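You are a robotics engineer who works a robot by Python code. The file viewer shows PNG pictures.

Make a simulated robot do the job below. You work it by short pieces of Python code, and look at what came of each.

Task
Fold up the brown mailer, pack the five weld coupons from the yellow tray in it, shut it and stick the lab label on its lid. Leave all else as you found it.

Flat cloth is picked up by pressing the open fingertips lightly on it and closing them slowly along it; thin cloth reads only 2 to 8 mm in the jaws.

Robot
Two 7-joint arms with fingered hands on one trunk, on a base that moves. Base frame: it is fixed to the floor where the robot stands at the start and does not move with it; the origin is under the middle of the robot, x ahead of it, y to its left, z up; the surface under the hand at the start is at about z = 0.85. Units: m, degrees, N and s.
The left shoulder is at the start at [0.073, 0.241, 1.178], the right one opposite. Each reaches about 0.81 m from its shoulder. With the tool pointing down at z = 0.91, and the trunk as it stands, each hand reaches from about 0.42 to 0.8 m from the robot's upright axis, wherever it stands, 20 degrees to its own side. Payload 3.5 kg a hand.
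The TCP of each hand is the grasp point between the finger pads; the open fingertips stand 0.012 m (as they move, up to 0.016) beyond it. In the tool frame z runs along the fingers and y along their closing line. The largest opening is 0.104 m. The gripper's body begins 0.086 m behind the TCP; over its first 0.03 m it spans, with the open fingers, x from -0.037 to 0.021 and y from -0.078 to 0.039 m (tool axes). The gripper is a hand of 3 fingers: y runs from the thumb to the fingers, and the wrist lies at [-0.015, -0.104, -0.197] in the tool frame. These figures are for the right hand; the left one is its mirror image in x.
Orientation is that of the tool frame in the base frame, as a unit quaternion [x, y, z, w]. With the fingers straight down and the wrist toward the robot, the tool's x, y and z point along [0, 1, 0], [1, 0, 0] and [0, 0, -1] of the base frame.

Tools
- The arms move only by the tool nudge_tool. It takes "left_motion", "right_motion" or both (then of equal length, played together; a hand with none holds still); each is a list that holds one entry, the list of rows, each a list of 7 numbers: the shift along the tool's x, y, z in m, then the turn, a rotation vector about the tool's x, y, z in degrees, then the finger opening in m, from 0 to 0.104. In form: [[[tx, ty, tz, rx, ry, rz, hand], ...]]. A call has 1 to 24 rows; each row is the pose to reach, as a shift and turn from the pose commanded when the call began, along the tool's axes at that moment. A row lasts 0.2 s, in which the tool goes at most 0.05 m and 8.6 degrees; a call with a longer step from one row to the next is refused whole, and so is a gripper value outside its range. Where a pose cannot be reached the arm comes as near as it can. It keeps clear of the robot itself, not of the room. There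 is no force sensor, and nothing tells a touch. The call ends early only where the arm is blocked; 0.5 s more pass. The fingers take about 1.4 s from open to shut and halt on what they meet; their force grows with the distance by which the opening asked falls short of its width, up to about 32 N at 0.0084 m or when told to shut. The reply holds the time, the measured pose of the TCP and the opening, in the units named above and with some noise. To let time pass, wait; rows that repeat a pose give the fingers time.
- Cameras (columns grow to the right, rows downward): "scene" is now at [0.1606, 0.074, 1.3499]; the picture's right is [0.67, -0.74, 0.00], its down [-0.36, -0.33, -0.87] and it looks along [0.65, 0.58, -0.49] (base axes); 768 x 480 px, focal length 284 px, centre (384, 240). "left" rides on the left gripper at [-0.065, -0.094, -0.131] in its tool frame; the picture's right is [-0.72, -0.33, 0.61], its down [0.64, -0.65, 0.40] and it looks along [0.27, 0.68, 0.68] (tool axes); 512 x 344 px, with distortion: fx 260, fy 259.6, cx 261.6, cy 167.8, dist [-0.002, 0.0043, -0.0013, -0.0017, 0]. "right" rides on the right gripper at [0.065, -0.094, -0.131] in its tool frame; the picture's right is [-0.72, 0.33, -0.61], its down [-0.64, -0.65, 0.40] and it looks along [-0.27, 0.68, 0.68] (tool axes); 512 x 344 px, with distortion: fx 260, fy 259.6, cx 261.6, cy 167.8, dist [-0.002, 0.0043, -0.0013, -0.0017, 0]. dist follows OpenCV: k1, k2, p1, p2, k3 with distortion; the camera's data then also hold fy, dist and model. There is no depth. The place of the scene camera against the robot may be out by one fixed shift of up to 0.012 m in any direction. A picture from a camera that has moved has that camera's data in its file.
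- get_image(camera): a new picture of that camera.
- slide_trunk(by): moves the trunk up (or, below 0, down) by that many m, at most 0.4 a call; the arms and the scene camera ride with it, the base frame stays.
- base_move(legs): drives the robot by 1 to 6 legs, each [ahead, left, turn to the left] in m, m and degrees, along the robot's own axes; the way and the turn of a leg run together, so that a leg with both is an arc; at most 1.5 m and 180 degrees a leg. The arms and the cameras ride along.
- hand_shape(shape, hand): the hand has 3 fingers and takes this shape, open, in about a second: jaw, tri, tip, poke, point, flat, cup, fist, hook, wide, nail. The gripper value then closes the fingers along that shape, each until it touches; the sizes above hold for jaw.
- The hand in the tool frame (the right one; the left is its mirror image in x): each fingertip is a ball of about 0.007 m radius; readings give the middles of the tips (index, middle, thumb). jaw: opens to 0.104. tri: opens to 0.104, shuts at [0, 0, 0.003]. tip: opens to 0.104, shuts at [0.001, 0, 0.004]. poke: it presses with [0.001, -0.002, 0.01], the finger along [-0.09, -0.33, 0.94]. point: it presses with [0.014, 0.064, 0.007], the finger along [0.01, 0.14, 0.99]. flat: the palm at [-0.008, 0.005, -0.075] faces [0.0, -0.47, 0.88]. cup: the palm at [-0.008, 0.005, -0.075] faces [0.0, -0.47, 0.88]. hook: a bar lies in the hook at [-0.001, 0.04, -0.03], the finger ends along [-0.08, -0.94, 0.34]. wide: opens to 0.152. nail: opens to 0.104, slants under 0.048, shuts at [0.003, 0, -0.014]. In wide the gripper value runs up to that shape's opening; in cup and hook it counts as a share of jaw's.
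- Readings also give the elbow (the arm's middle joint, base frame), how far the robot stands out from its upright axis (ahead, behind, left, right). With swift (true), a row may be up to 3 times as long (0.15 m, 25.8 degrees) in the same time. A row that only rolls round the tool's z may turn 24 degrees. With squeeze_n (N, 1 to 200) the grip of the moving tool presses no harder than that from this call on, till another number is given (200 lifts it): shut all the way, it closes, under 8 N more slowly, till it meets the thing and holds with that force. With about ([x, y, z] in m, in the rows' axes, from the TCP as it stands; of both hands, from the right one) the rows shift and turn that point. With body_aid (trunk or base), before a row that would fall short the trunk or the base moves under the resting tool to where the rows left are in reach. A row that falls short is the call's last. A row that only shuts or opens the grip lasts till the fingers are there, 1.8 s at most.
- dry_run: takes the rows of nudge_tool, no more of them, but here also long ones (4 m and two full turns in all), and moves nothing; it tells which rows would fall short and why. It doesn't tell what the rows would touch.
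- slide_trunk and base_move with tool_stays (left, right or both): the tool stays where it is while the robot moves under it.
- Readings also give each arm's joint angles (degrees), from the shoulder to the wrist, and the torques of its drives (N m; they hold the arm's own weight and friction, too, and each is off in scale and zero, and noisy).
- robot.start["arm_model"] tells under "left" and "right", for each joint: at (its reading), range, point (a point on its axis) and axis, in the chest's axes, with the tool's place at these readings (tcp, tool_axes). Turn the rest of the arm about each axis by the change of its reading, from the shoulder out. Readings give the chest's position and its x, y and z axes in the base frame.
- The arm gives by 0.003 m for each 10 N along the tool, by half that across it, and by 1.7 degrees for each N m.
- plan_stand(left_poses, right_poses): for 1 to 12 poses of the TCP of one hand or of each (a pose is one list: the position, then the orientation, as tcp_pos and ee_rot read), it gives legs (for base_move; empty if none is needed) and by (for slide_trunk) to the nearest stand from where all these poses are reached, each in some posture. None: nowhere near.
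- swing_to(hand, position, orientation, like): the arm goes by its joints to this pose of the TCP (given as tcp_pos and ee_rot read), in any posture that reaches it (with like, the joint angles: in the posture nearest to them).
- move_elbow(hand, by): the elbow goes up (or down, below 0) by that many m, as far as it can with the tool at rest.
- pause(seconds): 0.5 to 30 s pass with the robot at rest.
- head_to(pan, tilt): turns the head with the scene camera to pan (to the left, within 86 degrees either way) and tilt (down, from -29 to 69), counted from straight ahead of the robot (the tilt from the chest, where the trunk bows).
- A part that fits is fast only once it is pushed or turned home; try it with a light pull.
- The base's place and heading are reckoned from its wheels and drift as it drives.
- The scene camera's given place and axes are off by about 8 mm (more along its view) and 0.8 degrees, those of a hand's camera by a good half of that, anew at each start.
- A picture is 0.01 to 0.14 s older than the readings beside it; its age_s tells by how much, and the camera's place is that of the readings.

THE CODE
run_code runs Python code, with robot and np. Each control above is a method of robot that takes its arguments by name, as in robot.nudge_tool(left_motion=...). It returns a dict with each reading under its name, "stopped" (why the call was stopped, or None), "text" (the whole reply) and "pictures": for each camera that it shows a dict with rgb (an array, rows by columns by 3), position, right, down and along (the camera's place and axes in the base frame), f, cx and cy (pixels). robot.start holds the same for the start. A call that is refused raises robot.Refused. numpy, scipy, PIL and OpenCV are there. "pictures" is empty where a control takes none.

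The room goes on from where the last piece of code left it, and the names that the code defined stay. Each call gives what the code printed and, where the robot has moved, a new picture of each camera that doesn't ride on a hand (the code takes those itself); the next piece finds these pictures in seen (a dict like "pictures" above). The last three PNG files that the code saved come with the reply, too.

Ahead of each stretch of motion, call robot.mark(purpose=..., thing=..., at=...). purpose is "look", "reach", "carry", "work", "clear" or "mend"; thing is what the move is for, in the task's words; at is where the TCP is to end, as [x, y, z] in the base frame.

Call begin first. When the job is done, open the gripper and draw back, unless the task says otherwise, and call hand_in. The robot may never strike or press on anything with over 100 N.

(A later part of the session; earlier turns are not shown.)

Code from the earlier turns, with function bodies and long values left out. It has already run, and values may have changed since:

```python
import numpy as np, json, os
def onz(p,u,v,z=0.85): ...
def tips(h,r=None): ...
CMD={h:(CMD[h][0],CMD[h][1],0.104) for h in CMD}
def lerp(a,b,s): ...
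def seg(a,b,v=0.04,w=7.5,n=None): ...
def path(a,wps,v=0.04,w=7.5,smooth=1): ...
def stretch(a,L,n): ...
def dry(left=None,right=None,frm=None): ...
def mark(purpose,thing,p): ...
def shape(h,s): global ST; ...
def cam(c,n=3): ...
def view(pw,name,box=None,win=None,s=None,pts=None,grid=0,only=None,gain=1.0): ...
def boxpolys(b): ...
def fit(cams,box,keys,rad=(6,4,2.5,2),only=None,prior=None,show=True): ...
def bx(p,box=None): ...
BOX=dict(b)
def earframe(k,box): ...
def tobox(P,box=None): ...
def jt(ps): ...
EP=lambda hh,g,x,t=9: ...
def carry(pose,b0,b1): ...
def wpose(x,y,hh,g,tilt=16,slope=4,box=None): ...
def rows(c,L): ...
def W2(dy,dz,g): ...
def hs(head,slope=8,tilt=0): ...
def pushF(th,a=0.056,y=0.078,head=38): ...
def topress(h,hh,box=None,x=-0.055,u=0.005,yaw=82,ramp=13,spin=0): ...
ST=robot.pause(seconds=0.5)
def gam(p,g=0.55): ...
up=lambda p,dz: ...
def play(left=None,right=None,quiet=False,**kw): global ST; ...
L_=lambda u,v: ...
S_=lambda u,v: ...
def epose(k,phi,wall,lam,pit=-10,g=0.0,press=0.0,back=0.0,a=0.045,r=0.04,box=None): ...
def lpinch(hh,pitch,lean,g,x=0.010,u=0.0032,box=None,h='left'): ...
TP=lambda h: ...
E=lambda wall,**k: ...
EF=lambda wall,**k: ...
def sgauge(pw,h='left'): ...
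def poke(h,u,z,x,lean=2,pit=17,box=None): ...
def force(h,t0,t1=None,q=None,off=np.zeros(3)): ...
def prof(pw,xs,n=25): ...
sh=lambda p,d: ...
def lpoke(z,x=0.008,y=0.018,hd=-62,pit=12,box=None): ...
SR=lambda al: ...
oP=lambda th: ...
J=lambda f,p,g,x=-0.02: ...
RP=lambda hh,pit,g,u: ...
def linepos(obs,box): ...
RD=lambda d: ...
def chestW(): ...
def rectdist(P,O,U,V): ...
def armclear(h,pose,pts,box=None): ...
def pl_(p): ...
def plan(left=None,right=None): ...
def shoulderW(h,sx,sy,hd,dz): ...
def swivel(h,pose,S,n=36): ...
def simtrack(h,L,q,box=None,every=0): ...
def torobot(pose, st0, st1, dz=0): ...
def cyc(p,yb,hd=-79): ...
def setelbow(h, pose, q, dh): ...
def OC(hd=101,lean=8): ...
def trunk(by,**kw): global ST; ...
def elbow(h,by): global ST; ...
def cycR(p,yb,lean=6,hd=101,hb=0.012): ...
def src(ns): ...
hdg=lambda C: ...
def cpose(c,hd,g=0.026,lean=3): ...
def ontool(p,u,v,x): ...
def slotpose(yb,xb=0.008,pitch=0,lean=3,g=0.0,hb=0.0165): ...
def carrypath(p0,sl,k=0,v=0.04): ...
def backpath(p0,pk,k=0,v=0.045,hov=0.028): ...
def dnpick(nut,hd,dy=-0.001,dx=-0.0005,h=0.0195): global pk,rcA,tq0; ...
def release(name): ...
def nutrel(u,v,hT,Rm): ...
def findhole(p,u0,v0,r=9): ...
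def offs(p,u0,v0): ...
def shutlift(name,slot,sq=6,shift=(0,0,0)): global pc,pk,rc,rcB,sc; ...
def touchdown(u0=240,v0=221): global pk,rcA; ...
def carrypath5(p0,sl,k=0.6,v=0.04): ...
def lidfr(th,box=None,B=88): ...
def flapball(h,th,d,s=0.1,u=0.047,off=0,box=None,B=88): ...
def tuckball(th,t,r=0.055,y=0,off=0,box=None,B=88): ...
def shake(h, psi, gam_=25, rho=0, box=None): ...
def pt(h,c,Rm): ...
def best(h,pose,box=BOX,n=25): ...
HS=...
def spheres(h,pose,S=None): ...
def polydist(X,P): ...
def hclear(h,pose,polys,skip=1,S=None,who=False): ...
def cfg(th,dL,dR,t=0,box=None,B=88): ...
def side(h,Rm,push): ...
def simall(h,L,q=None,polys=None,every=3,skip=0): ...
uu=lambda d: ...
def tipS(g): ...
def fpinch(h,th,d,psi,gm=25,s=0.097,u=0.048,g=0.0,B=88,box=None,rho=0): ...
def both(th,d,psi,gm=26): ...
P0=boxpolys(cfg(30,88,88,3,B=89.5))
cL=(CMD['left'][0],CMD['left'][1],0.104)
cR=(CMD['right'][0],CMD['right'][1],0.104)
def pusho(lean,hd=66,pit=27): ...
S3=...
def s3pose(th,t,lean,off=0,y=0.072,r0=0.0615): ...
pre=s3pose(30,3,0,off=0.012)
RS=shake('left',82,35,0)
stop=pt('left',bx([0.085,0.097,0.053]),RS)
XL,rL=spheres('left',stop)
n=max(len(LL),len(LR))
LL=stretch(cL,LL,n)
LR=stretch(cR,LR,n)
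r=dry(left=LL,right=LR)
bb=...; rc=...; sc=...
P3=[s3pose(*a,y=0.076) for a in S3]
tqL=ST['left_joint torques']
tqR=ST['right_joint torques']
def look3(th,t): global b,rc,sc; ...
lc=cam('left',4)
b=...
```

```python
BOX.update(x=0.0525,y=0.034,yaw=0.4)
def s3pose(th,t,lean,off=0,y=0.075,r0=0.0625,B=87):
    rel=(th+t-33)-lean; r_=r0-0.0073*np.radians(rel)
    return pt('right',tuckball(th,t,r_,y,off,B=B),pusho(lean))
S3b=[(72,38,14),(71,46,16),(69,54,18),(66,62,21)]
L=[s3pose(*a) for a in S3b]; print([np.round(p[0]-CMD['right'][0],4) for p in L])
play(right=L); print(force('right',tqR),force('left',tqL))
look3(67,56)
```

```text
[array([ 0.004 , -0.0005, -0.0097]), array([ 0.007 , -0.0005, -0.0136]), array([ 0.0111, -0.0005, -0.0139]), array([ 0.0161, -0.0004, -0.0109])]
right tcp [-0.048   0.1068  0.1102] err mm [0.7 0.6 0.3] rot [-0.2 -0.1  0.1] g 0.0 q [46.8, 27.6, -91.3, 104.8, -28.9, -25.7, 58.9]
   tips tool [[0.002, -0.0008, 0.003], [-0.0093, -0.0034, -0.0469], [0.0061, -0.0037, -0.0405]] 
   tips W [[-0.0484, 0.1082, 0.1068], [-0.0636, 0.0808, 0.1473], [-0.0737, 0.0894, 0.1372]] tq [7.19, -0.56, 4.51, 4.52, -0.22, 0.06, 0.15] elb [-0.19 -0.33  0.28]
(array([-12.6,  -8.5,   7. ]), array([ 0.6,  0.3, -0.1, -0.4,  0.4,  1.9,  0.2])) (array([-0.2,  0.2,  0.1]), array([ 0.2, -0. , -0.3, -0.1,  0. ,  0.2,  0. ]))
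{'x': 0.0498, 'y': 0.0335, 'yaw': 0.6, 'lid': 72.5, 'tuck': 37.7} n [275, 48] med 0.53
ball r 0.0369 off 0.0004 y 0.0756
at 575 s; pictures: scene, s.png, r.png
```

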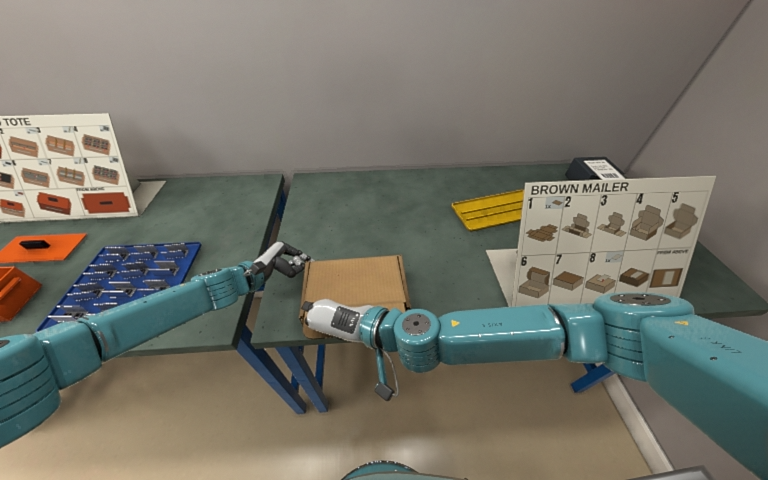

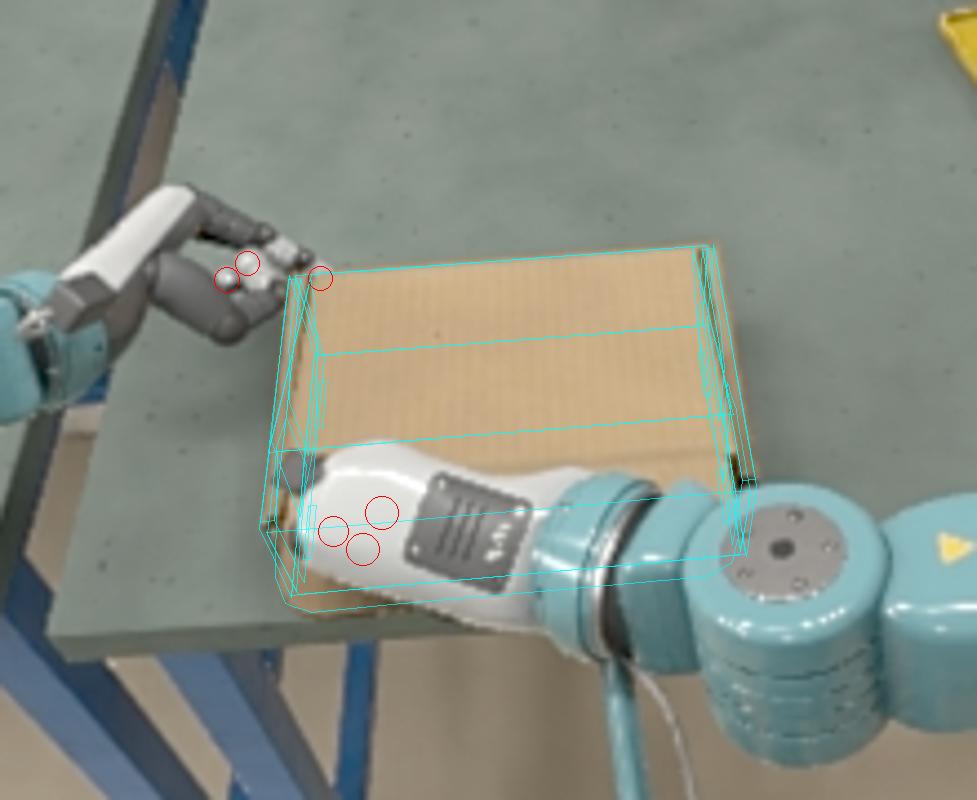

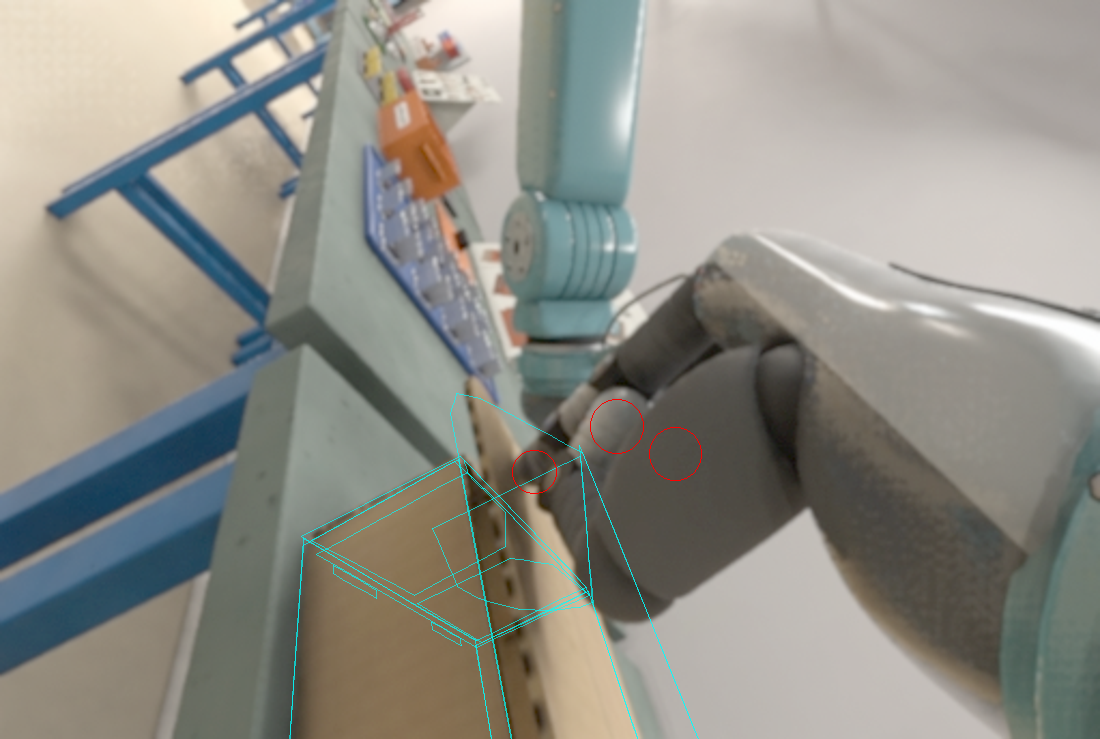

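```python
BOX.update(x=0.0515,y=0.034,yaw=0.4)
def tp(th,t,r_,lean,off=0,y=0.075,B=88): return pt('right',tuckball(th,t,r_,y,off,B=B),pusho(lean))
L=[tp(72,17,0.037,18),tp(65,14,0.039,14),tp(58,11,0.044,10),tp(52,9,0.051,6),tp(49,8,0.059,2)]
print([np.round(p[0]-CMD['right'][0],3) for p in L]); simall('right',L,every=0)
mark('mend','tuck flap of the mailer',L[-1][0])
play(right=L); print(force('right',tqR),force('left',tqL))
look3(49,8)
```

```text
[array([0.003, 0.   , 0.021]), array([0.009, 0.   , 0.044]), array([0.017, 0.   , 0.067]), array([0.023, 0.   , 0.088]), array([0.024, 0.   , 0.101])]
right 5 {'cl': (9,), 'bd': np.float64(0.248), 'mg': 32, 'e': np.float64(0.0), 'dq': 10}
right tcp [-0.0253  0.1074  0.2105] err mm [-0.3  1.  -0.3] rot [ 0.1 -0.   0.1] g 0.0 q [77.9, 28.6, -101.4, 111.2, 15.0, -25.4, 61.3]
   tips tool [[0.0028, -0.0005, 0.0035], [-0.0093, -0.0034, -0.0469], [0.0061, -0.0037, -0.0405]] 
   tips W [[-0.0273, 0.1096, 0.2071], [-0.0279, 0.0813, 0.2506], [-0.0408, 0.0899, 0.2443]] tq [9.42, 0.13, 6.21, 1.5, -0.13, 0.61, 0.08] elb [-0.12 -0.33  0.4 ]
(array([-4.1, -3.4,  1.6]), array([ 0.1,  0. , -0.1, -0.1,  0.3,  0.3,  0.1])) (array([-1.6,  0.9,  1.3]), array([-0.4, -0.1,  0.6, -0.2, -0. ,  0.3, -0. ]))
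{'x': 0.0508, 'y': 0.0326, 'yaw': 0.2, 'lid': 52.7, 'tuck': -4.7} n [198, 79] med 0.65
ball r 0.0583 off 0.0067 y 0.0773
at 577 s; pictures: scene, s.png, r.png
```

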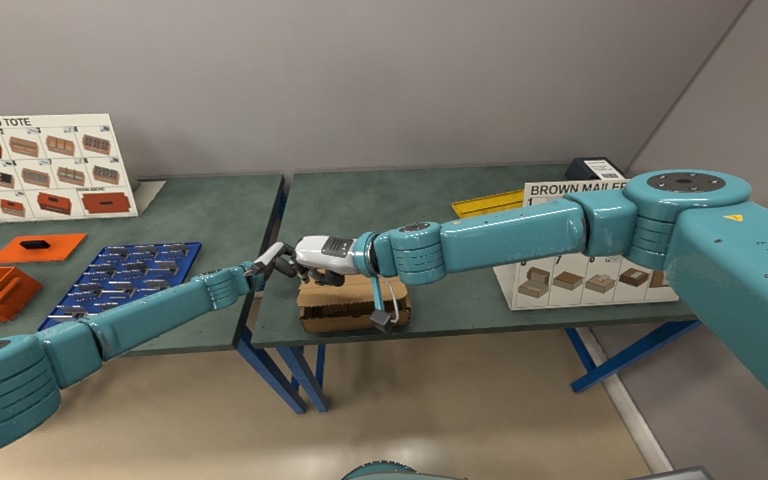

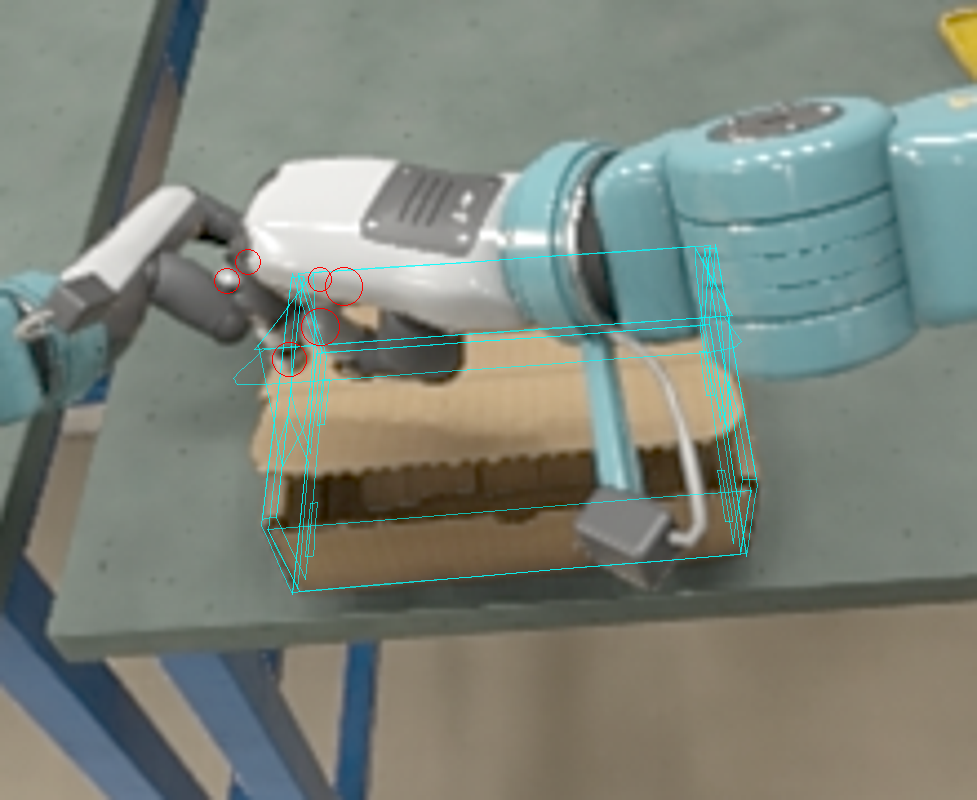

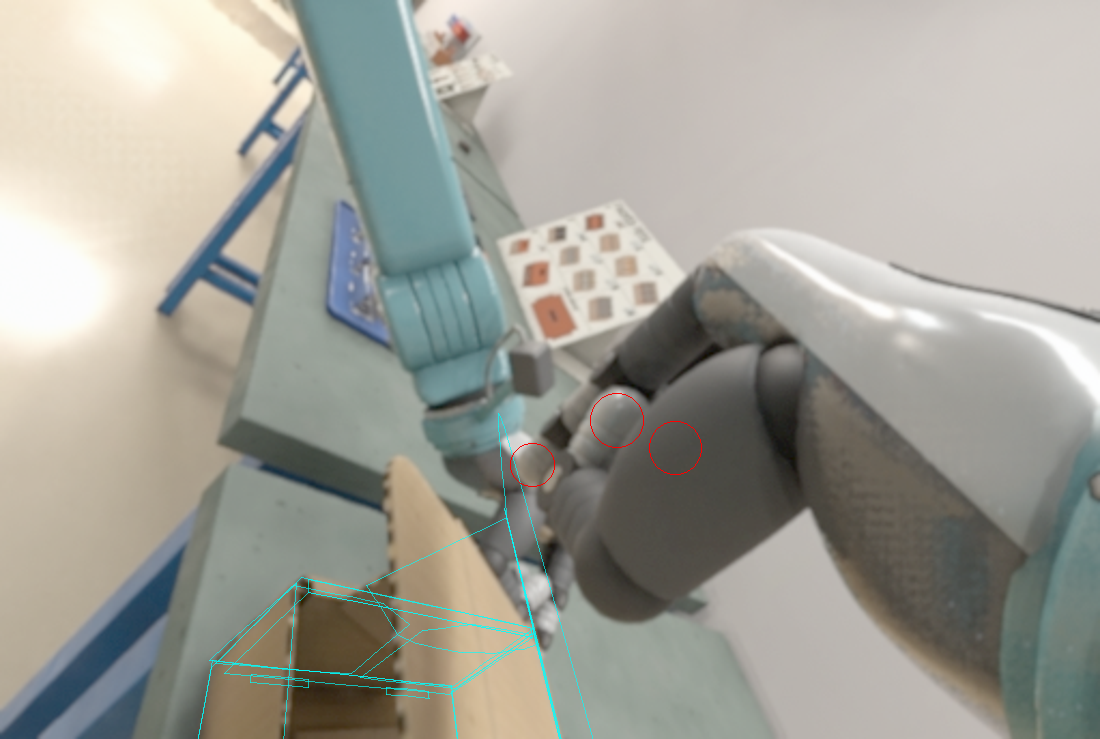

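```python
src(['look3','tp','tuckball','lidfr','cfg','pusho','pt','shake','ori','play','seg','path','force','fit','view','hclear','bx','tobox','boxpolys'])
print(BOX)
```

```text
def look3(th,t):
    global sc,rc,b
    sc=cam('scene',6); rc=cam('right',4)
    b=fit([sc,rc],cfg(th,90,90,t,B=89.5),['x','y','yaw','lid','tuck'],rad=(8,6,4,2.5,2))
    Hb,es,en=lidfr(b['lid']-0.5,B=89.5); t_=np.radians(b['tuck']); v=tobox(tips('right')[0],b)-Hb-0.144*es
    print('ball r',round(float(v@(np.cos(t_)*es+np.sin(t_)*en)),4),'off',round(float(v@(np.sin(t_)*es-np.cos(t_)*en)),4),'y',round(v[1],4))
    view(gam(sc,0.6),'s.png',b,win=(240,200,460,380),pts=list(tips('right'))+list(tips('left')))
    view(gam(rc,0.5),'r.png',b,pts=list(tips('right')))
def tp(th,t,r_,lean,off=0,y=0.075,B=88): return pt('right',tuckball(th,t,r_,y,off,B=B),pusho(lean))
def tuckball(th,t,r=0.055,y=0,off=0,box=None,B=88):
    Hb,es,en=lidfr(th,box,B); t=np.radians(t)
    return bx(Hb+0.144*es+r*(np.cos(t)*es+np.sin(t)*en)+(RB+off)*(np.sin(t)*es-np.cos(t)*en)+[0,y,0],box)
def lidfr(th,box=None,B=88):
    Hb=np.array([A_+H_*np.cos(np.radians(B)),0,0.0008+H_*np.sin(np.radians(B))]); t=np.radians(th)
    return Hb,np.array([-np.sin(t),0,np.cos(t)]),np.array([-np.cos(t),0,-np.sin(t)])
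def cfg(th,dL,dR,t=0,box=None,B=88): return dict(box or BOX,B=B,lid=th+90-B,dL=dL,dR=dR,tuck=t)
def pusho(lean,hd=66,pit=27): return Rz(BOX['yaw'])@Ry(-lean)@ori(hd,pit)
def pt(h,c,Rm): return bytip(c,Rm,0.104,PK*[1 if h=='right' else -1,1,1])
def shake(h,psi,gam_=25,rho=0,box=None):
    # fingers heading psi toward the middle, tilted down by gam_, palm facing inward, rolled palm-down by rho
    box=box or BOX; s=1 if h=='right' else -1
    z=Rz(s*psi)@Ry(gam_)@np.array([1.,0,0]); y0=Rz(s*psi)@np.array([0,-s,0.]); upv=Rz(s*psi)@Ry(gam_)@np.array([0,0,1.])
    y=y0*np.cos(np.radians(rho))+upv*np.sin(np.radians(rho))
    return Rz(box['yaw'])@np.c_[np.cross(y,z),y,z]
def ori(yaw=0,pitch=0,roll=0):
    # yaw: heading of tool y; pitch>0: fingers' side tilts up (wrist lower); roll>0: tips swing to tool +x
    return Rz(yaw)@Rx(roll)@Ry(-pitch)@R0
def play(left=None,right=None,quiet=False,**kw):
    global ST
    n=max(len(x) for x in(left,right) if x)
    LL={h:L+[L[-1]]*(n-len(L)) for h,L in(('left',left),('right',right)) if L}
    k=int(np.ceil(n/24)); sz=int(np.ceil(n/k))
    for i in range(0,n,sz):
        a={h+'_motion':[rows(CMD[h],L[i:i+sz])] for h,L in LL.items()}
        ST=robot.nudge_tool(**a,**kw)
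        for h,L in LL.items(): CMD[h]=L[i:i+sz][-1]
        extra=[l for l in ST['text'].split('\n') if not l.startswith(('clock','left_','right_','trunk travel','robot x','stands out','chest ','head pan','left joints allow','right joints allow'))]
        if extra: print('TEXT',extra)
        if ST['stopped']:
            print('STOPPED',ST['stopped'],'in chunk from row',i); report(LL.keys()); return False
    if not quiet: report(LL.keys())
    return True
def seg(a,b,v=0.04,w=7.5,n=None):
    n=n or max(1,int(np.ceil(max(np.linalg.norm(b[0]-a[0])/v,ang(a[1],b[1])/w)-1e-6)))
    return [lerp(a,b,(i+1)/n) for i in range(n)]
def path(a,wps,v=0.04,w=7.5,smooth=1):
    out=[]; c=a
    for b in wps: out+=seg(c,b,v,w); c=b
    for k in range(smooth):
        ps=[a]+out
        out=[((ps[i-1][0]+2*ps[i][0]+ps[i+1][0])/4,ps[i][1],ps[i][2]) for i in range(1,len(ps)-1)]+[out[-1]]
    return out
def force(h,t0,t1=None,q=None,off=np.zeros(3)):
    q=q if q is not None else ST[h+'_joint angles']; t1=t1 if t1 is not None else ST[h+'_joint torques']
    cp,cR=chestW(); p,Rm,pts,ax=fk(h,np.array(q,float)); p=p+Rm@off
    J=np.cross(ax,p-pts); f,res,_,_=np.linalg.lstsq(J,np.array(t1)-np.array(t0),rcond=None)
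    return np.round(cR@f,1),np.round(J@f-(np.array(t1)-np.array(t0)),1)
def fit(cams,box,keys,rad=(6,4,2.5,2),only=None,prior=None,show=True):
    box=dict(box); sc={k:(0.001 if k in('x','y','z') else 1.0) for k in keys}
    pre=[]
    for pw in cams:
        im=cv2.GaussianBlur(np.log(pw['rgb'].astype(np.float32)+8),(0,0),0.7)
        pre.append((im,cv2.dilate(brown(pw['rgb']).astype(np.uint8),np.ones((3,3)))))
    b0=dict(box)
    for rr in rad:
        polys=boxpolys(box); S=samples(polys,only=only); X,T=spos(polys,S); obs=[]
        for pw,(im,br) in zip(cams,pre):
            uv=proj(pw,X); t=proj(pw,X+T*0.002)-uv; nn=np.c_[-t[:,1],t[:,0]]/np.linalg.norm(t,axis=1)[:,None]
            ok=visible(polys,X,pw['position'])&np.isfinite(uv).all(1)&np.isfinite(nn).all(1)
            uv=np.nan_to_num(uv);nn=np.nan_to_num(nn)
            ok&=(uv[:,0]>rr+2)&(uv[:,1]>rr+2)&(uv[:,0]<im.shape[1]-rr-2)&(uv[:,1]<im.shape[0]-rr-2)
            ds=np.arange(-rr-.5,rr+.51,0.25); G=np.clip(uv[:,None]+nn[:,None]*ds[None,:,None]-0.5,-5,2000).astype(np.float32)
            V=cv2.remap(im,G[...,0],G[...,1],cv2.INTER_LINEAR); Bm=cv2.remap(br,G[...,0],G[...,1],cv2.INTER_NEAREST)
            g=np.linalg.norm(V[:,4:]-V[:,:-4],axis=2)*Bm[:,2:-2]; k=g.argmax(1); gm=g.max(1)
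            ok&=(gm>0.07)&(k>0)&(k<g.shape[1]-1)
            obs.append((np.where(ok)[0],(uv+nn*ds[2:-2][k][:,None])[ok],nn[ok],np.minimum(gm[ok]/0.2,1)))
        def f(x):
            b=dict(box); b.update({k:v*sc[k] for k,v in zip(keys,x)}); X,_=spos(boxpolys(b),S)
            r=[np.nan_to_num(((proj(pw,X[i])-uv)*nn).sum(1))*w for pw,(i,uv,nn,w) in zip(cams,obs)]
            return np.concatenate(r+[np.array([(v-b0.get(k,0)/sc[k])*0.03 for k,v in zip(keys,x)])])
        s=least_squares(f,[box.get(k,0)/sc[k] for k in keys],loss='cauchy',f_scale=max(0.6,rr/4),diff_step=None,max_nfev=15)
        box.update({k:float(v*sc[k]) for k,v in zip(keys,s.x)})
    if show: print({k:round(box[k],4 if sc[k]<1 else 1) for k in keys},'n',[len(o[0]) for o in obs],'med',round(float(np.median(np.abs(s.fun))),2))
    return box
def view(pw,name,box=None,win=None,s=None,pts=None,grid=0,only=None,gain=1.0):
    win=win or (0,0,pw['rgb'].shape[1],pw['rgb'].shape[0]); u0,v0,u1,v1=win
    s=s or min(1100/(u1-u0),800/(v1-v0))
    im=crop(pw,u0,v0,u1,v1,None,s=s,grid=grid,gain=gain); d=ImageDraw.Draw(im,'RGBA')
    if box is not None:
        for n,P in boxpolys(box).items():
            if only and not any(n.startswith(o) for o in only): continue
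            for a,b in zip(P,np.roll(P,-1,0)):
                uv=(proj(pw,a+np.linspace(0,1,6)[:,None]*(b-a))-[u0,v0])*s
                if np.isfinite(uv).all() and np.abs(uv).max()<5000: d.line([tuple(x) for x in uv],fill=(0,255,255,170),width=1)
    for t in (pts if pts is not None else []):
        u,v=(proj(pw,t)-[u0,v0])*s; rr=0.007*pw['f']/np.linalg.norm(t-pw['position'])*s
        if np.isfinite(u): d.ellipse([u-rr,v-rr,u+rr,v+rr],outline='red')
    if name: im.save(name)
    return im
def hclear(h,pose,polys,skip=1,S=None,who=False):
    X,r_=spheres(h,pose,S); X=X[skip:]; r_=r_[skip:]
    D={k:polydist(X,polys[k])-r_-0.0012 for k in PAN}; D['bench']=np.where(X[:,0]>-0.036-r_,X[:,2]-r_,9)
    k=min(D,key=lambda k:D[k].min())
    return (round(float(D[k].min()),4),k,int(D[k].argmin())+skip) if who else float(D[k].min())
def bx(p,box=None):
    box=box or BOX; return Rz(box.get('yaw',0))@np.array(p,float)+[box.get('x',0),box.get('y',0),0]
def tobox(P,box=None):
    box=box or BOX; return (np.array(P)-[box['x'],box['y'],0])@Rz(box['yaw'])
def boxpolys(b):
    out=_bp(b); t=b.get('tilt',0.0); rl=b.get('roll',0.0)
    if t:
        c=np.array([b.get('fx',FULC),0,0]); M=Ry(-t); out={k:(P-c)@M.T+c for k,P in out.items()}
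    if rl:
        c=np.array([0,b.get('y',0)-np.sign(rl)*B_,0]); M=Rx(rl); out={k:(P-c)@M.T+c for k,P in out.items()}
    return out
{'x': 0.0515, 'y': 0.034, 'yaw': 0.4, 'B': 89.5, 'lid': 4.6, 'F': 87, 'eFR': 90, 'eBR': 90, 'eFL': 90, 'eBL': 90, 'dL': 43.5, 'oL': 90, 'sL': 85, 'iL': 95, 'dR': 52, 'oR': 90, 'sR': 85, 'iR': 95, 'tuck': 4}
at 577 s; pictures: none, as the robot has not moved
```

```python
look3(64,9)
lc=cam('left',4); view(gam(lc,0.5),'l.png',b)
```

```text
{'x': 0.0513, 'y': 0.0335, 'yaw': 0.2, 'lid': 60.2, 'tuck': 28.8} n [197, 83] med 0.57
ball r 0.0299 off 0.0592 y 0.0764
at 577 s; pictures: s.png, r.png, l.png
```

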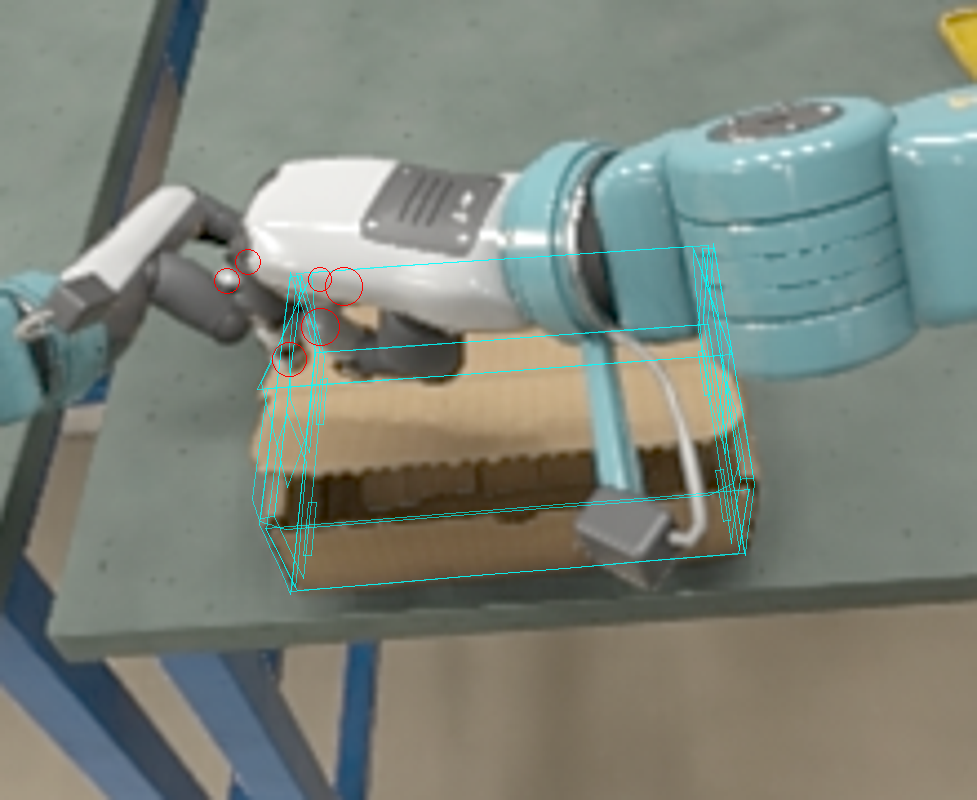

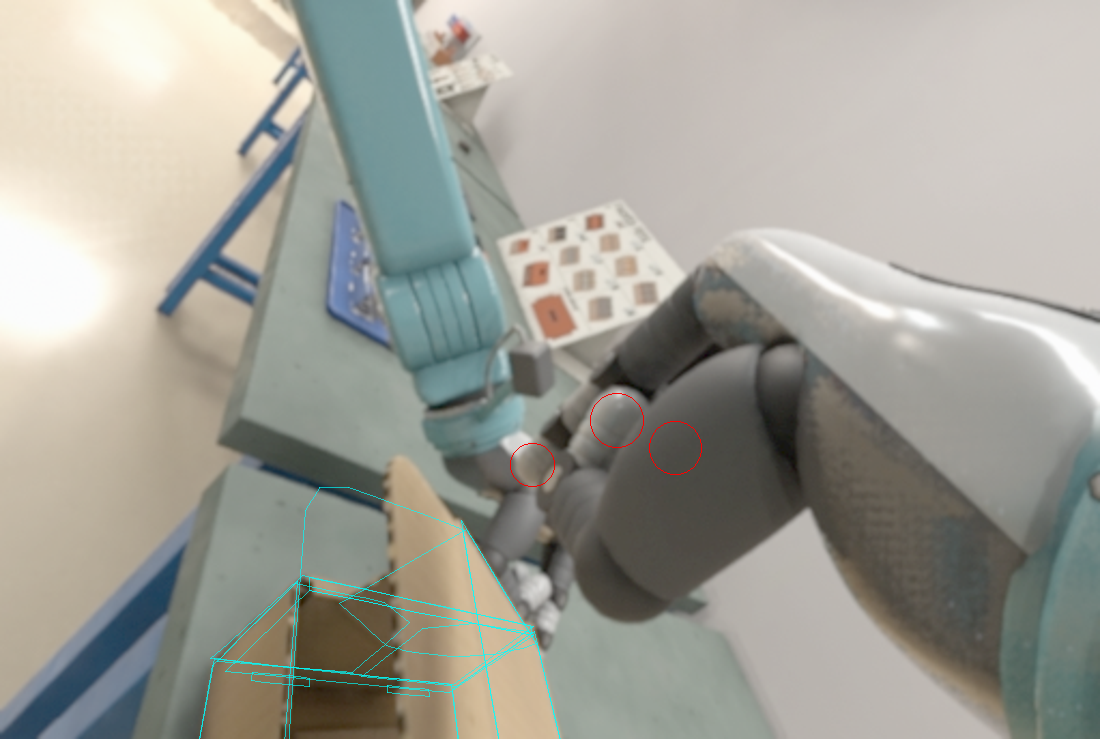

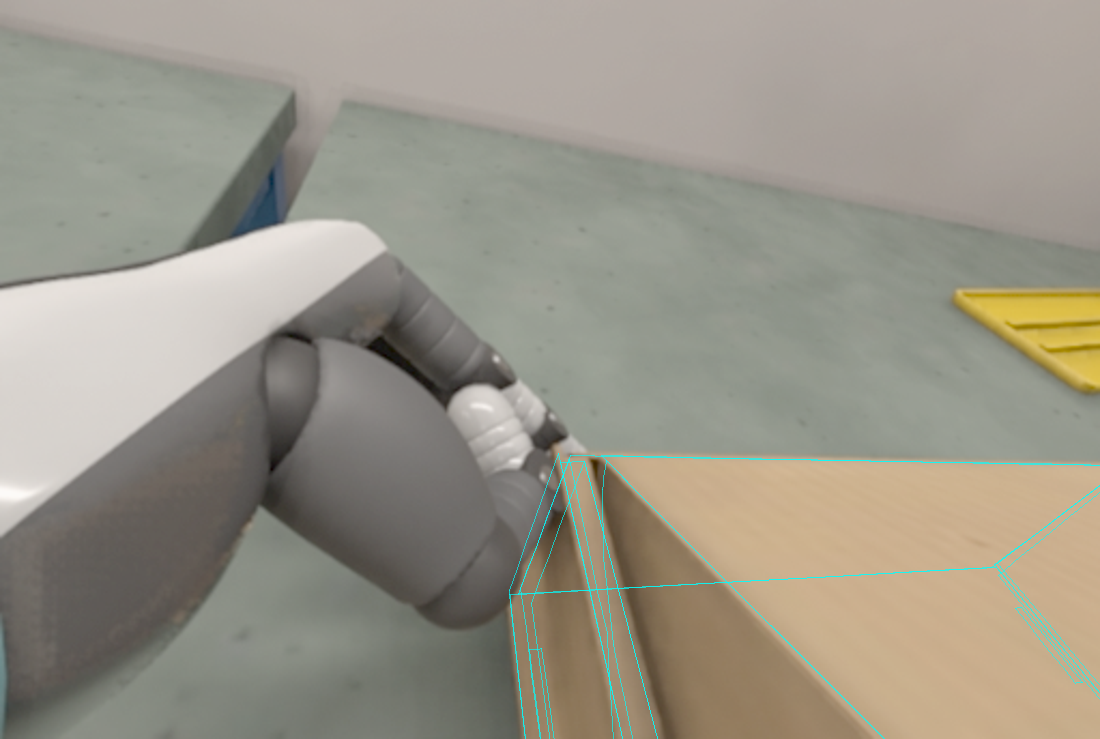

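```python
src(['ray','onz','tri'])
def edge_xz(obs,box=None):
    # obs: list of (cam,u,v); a line parallel to box y
    box=box or BOX; A=[];bb=[]
    for p,u,v in obs:
        P1=tobox(onz(p,u,v,0.0),box); P0=tobox(p['position'],box); d=(P1-P0)[[0,2]]; d/=np.linalg.norm(d); n=np.array([-d[1],d[0]]); A.append(n); bb.append(n@P0[[0,2]])
    return np.linalg.lstsq(np.array(A),np.array(bb),rcond=None)[0]
s_=977/220; s2=1100/512
E=edge_xz([(sc,240+400/s_,200+466/s_),(rc,394/s2,600/s2)]); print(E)
Hb,_,_=lidfr(0,B=89.5); print(Hb, np.linalg.norm(E-Hb[[0,2]]), np.degrees(np.arctan2(Hb[0]-E[0],E[1]-Hb[2])))
print(tobox(sc['position']),tobox(rc['position']),tobox(lc['position']))
for th,t in((50,9),(55,9),(60,9),(65,9)):
    bb_=cfg(th,90,90,t,B=89.5)
    view(gam(sc,0.6),f's{th}.png',bb_,win=(240,200,460,380),s=2.5,only=['lid','tuck']);view(gam(rc,0.5),f'r{th}.png',bb_,win=(80,150,330,344),s=2.2,only=['lid','tuck']);view(gam(lc,0.5),f'l{th}.png',bb_,win=(230,170,512,344),s=2,only=['lid','tuck'])
from PIL import Image
for c in 'srl':
    ims=[Image.open(f'{c}{th}.png') for th in(50,55,60,65)]; w,h=ims[0].size; M=Image.new('RGB',(2*w,2*h))
    for i,im in enumerate(ims): M.paste(im,((i%2)*w,(i//2)*h))
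    M.save(c+'.png')
```

```text
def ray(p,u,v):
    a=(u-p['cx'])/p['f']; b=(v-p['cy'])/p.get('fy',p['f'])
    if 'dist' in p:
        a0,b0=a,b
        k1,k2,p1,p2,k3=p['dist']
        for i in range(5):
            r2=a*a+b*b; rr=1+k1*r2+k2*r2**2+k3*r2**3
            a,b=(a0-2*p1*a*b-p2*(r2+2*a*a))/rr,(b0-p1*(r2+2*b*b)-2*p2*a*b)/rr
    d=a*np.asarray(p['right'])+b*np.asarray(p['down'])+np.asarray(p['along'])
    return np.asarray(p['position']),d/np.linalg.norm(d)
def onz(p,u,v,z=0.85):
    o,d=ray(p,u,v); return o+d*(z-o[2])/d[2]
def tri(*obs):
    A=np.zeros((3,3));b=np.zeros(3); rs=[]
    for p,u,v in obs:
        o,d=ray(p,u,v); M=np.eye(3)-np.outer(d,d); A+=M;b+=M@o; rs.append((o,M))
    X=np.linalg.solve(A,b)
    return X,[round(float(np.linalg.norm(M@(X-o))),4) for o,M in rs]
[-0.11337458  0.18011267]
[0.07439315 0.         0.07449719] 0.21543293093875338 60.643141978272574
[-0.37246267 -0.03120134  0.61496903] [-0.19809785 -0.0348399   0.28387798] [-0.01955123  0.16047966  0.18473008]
at 577 s; pictures: s.png, r.png, l.png
```

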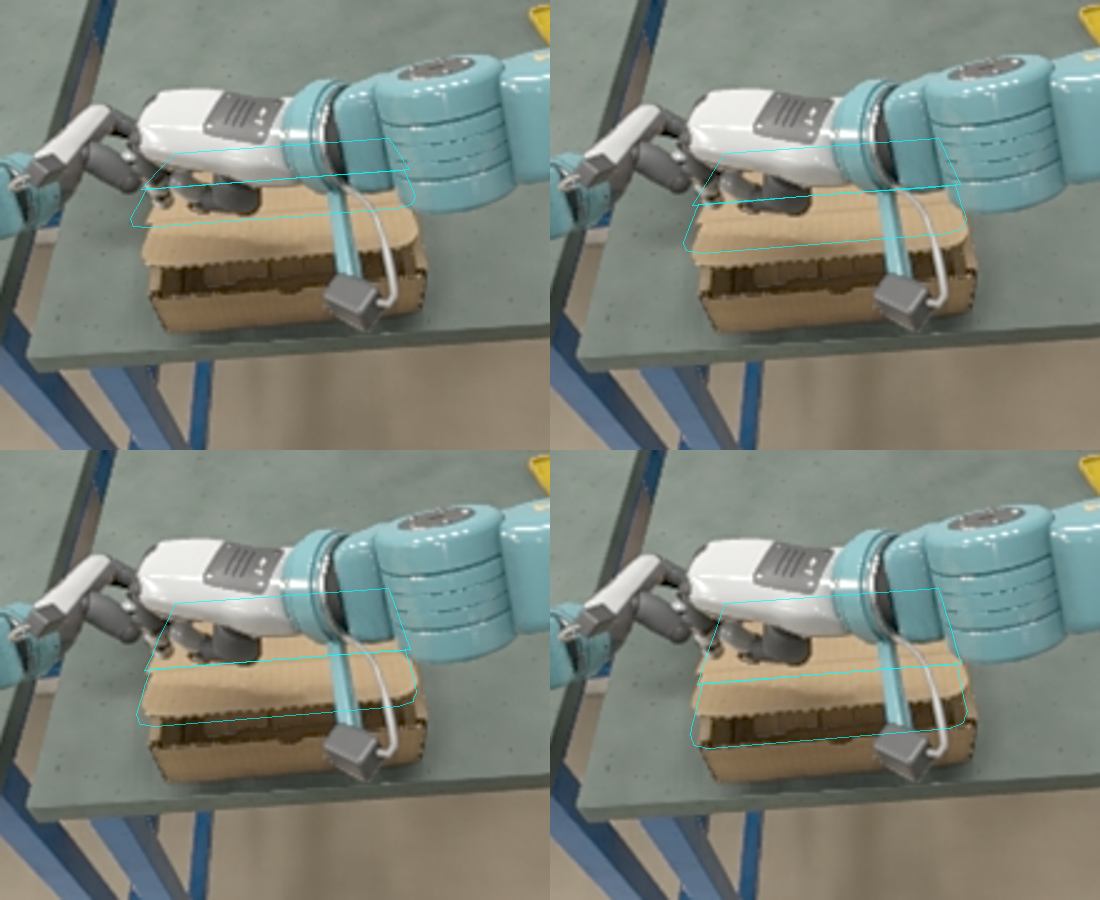

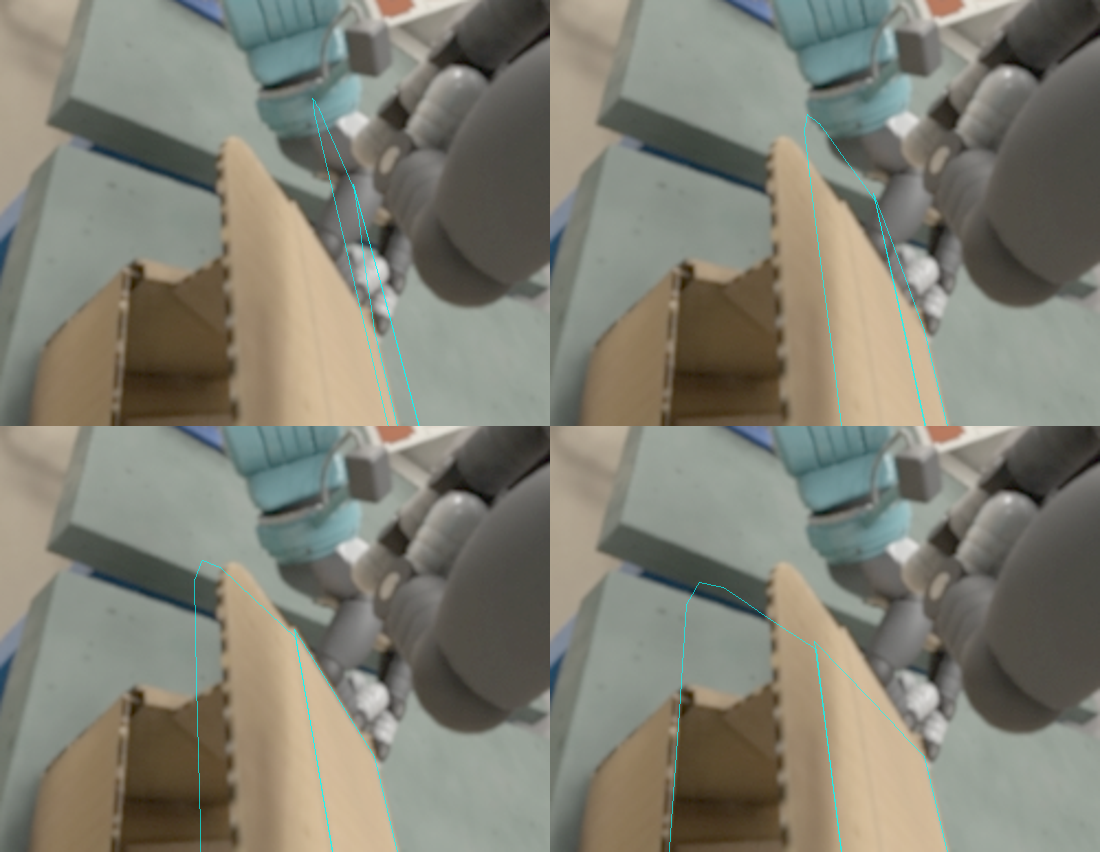

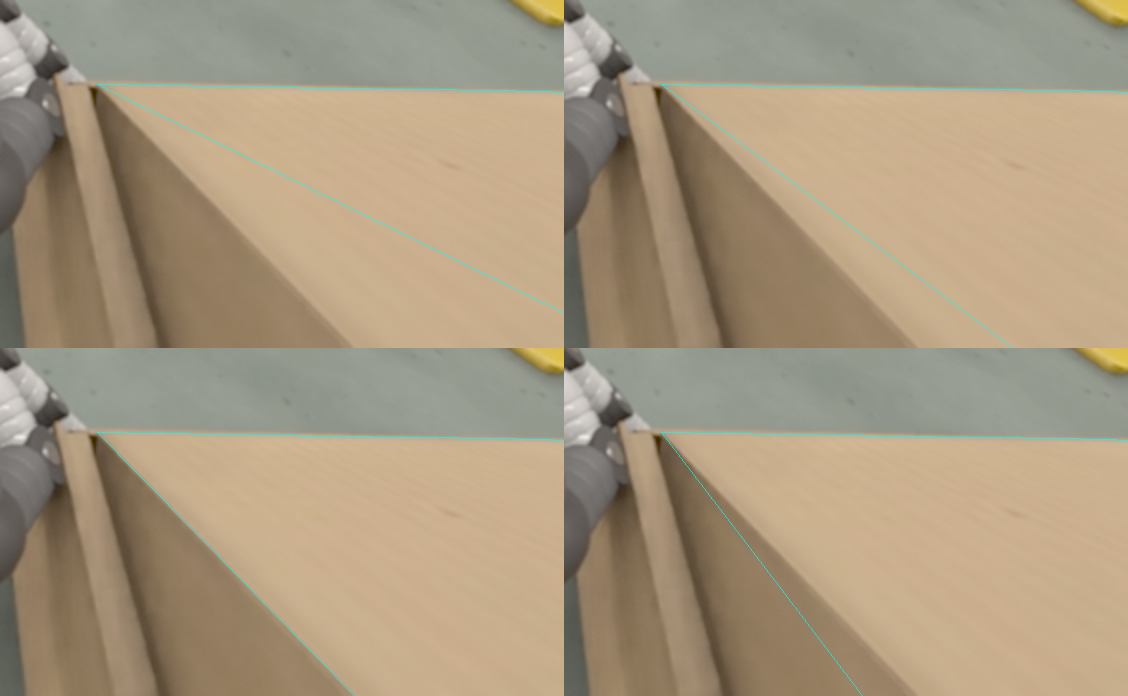

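```python
src(['_bp','simall','dry','report','tips','mark'])
BOX.update(x=0.0513,y=0.0338,yaw=0.3)
def tcon(th,xe=-0.0775):
    Hb,es,en=lidfr(th,B=89.5); C=Hb+0.144*es; v=np.array([xe,0,0.0737])-C
    ph=np.degrees(np.arctan2(-v[0],v[2]))-np.degrees(np.arcsin(min(1,0.0012/np.linalg.norm(v))))
    return ph-th,np.linalg.norm(v)
for th in(90,89,88,87,86,85,84,82,80,76,72,68,64,62,60): print(th,np.round(tcon(th),4),np.round(tcon(th,-0.075),4))
```

```text
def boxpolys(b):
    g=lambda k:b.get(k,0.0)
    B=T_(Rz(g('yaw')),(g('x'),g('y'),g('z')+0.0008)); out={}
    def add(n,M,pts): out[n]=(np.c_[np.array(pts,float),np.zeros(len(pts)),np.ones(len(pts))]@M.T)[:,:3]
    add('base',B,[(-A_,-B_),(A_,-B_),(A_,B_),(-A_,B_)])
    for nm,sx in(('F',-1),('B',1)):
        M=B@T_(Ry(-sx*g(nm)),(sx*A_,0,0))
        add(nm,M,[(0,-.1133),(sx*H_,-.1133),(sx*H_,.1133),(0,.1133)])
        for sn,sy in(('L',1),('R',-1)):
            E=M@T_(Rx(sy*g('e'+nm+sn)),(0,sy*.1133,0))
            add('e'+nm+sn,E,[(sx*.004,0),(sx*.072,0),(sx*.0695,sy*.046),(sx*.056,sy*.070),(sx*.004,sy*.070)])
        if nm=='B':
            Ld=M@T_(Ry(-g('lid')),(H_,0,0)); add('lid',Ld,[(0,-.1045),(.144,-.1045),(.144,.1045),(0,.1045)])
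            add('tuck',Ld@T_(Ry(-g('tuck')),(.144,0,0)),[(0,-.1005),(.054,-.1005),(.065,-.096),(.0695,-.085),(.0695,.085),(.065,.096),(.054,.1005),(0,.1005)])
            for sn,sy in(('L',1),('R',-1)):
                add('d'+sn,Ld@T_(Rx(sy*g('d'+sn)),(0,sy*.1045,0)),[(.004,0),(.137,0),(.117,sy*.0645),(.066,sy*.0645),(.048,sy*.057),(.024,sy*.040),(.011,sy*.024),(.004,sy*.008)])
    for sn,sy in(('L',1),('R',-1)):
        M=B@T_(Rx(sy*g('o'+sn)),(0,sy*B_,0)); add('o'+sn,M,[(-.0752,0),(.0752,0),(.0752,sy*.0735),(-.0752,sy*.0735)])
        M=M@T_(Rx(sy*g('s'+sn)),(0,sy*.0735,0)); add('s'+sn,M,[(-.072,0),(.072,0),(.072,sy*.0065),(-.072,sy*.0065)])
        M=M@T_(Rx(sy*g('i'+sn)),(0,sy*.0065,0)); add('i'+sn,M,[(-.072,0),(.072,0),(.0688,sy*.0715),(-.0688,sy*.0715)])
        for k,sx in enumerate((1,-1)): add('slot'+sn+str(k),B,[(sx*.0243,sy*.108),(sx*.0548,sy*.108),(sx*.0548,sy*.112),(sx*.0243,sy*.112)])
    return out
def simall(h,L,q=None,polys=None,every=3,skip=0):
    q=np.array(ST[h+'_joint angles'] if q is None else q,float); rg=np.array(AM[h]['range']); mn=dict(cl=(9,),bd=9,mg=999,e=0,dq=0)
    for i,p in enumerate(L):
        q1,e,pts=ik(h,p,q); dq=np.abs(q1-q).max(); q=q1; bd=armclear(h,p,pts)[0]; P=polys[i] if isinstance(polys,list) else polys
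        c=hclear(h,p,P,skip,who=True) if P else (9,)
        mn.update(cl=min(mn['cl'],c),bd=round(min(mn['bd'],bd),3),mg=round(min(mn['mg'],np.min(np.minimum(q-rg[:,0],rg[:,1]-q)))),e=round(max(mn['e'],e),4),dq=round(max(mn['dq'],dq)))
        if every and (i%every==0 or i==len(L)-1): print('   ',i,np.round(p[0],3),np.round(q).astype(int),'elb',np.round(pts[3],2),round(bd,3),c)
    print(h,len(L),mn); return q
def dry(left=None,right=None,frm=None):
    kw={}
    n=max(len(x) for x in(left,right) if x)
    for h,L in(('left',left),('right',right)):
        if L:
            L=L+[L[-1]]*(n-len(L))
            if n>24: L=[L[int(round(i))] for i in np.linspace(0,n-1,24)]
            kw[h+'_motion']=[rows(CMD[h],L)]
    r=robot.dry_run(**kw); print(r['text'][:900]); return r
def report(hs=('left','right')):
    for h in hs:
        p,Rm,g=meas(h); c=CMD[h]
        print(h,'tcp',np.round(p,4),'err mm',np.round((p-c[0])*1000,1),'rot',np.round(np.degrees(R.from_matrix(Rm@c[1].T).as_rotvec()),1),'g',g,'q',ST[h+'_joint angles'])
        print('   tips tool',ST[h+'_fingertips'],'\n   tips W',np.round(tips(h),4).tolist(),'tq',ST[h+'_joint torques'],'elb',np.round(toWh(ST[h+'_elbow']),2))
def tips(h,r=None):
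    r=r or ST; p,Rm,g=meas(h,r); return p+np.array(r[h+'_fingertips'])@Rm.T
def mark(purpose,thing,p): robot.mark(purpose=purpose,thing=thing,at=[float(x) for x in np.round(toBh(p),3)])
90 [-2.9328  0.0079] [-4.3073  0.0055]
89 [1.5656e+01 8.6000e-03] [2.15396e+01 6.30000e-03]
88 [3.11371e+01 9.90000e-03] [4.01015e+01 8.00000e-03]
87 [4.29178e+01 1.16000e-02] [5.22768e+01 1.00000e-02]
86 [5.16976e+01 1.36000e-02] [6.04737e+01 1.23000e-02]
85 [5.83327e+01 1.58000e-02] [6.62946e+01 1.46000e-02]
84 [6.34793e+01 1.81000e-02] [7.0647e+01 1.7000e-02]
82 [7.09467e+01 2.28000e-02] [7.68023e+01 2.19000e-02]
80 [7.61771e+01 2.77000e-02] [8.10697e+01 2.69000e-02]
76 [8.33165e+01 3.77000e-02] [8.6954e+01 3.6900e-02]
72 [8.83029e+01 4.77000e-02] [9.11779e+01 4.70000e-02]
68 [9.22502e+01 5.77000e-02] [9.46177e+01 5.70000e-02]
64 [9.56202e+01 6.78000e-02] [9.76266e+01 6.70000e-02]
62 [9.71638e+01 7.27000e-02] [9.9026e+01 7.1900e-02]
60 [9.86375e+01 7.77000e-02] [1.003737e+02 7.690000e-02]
at 577 s; pictures: none, as the robot has not moved
```

```python
Y=0.08
K1=[(60,3,0.060,4,0.008),(66,4,0.060,6,0),(78,5,0.059,10,0),(87.5,7,0.058,14,0),(88,22,0.057,20,0),(87,40,0.056,27,0),(85.5,56,0.054,33,0),(83,68,0.053,37,0),(81,74,0.053,38,0)]
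def kp(k): return tp(k[0],k[1],k[2],k[3],k[4],y=Y,B=89.5)
def kpath(K,a=None,v=0.012):
    L=[];P=[]
    if a is not None:
        s=seg(a,kp(K[0]),0.02); L+=s; P+=[K[0]]*len(s)
    for k0,k1 in zip(K[:-1],K[1:]):
        n=max(1,int(np.ceil(max(np.linalg.norm(kp(k1)[0]-kp(k0)[0])/v,abs(k1[3]-k0[3])/7))))
        for i in range(n):
            k=np.array(k0)+(np.array(k1)-np.array(k0))*(i+1)/n; L.append(kp(k)); P.append(k)
    return L,[boxpolys(cfg(k[0],90,90,k[1],B=89.5)) for k in P]
L1,P1=kpath(K1,CMD['right'],0.015)
q1=simall('right',L1,polys=P1,skip=2,every=2)
K2=[K1[-1],(76,81,0.052,39,0),(70,87,0.052,39,0),(64,93,0.051,39,0),(58,99,0.051,39,0),(55,105,0.051,39,0),(55,110,0.051,39,0)]
L2,P2=kpath(K2,None,0.01)
q2=simall('right',L2,q=q1,polys=P2,skip=2,every=2)
r=dry(right=L1)
```

```text
0 [-0.035  0.109  0.201] [  74   29 -100  113   11  -28   61] elb [-0.13 -0.34  0.39] 0.255 (0.0369, 'tuck', 10)
    2 [-0.05   0.111  0.182] [ 69  28 -99 114   5 -30  61] elb [-0.13 -0.34  0.36] 0.25 (0.0251, 'tuck', 10)
    4 [-0.059  0.111  0.164] [ 64  28 -98 113  -1 -31  61] elb [-0.14 -0.34  0.34] 0.248 (0.0217, 'tuck', 10)
    6 [-0.069  0.111  0.137] [ 57  28 -97 112 -10 -31  61] elb [-0.16 -0.33  0.32] 0.248 (0.0226, 'tuck', 10)
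    8 [-0.074  0.111  0.111] [ 51  27 -96 108 -18 -29  61] elb [-0.18 -0.33  0.29] 0.251 (0.0236, 'tuck', 10)
    10 [-0.076  0.111  0.088] [ 45  27 -93 105 -26 -26  61] elb [-0.2  -0.33  0.27] 0.256 (0.0245, 'tuck', 10)
    12 [-0.075  0.111  0.071] [ 38  26 -89 101 -38 -24  62] elb [-0.22 -0.33  0.25] 0.265 (0.0265, 'tuck', 10)
    14 [-0.059  0.111  0.052] [ 22  21 -72  91 -74 -12  71] elb [-0.29 -0.31  0.21] 0.277 (0.0305, 'tuck', 10)
    16 [-0.048  0.111  0.055] [ 20  20 -69  89 -95 -11  85] elb [-0.29 -0.3   0.2 ] 0.276 (0.0315, 'tuck', 10)
right 17 {'cl': (0.0217, 'tuck', 10), 'bd': np.float64(0.247), 'mg': 30, 'e': np.float64(0.0002), 'dq': 19}
    0 [-0.046  0.111  0.062] [ 19  20 -67  90 -93 -10  82] elb [-0.3 -0.3  0.2] 0.278 (0.0315, 'tuck', 10)
    2 [-0.041  0.111  0.075] [ 19  19 -65  92 -81  -8  69] elb [-0.3 -0.3  0.2] 0.28 (0.0316, 'tuck', 10)
    4 [-0.036  0.111  0.09 ] [ 24  22 -70  95 -68 -12  62] elb [-0.28 -0.31  0.21] 0.275 (0.0316, 'tuck', 10)
    6 [-0.029  0.111  0.104] [ 28  23 -74  97 -61 -15  59] elb [-0.26 -0.32  0.22] 0.269 (0.0316, 'tuck', 10)
    8 [-0.019  0.111  0.115] [ 32  24 -76  97 -57 -16  57] elb [-0.24 -0.32  0.23] 0.264 (0.0312, 'tuck', 6)
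    9 [-0.015  0.111  0.113] [ 31  23 -75  96 -57 -15  58] elb [-0.24 -0.32  0.23] 0.262 (0.0286, 'tuck', 6)
right 10 {'cl': (0.0286, 'tuck', 6), 'bd': np.float64(0.262), 'mg': 42, 'e': np.float64(0.0002), 'dq': 9}
every row is in reach
right fingertips at the last pose, as now bent (base frame): [[0.075, 0.663, 0.904], [0.061, 0.627, 0.938], [0.051, 0.633, 0.926]]
at 577 s; pictures: scene
```

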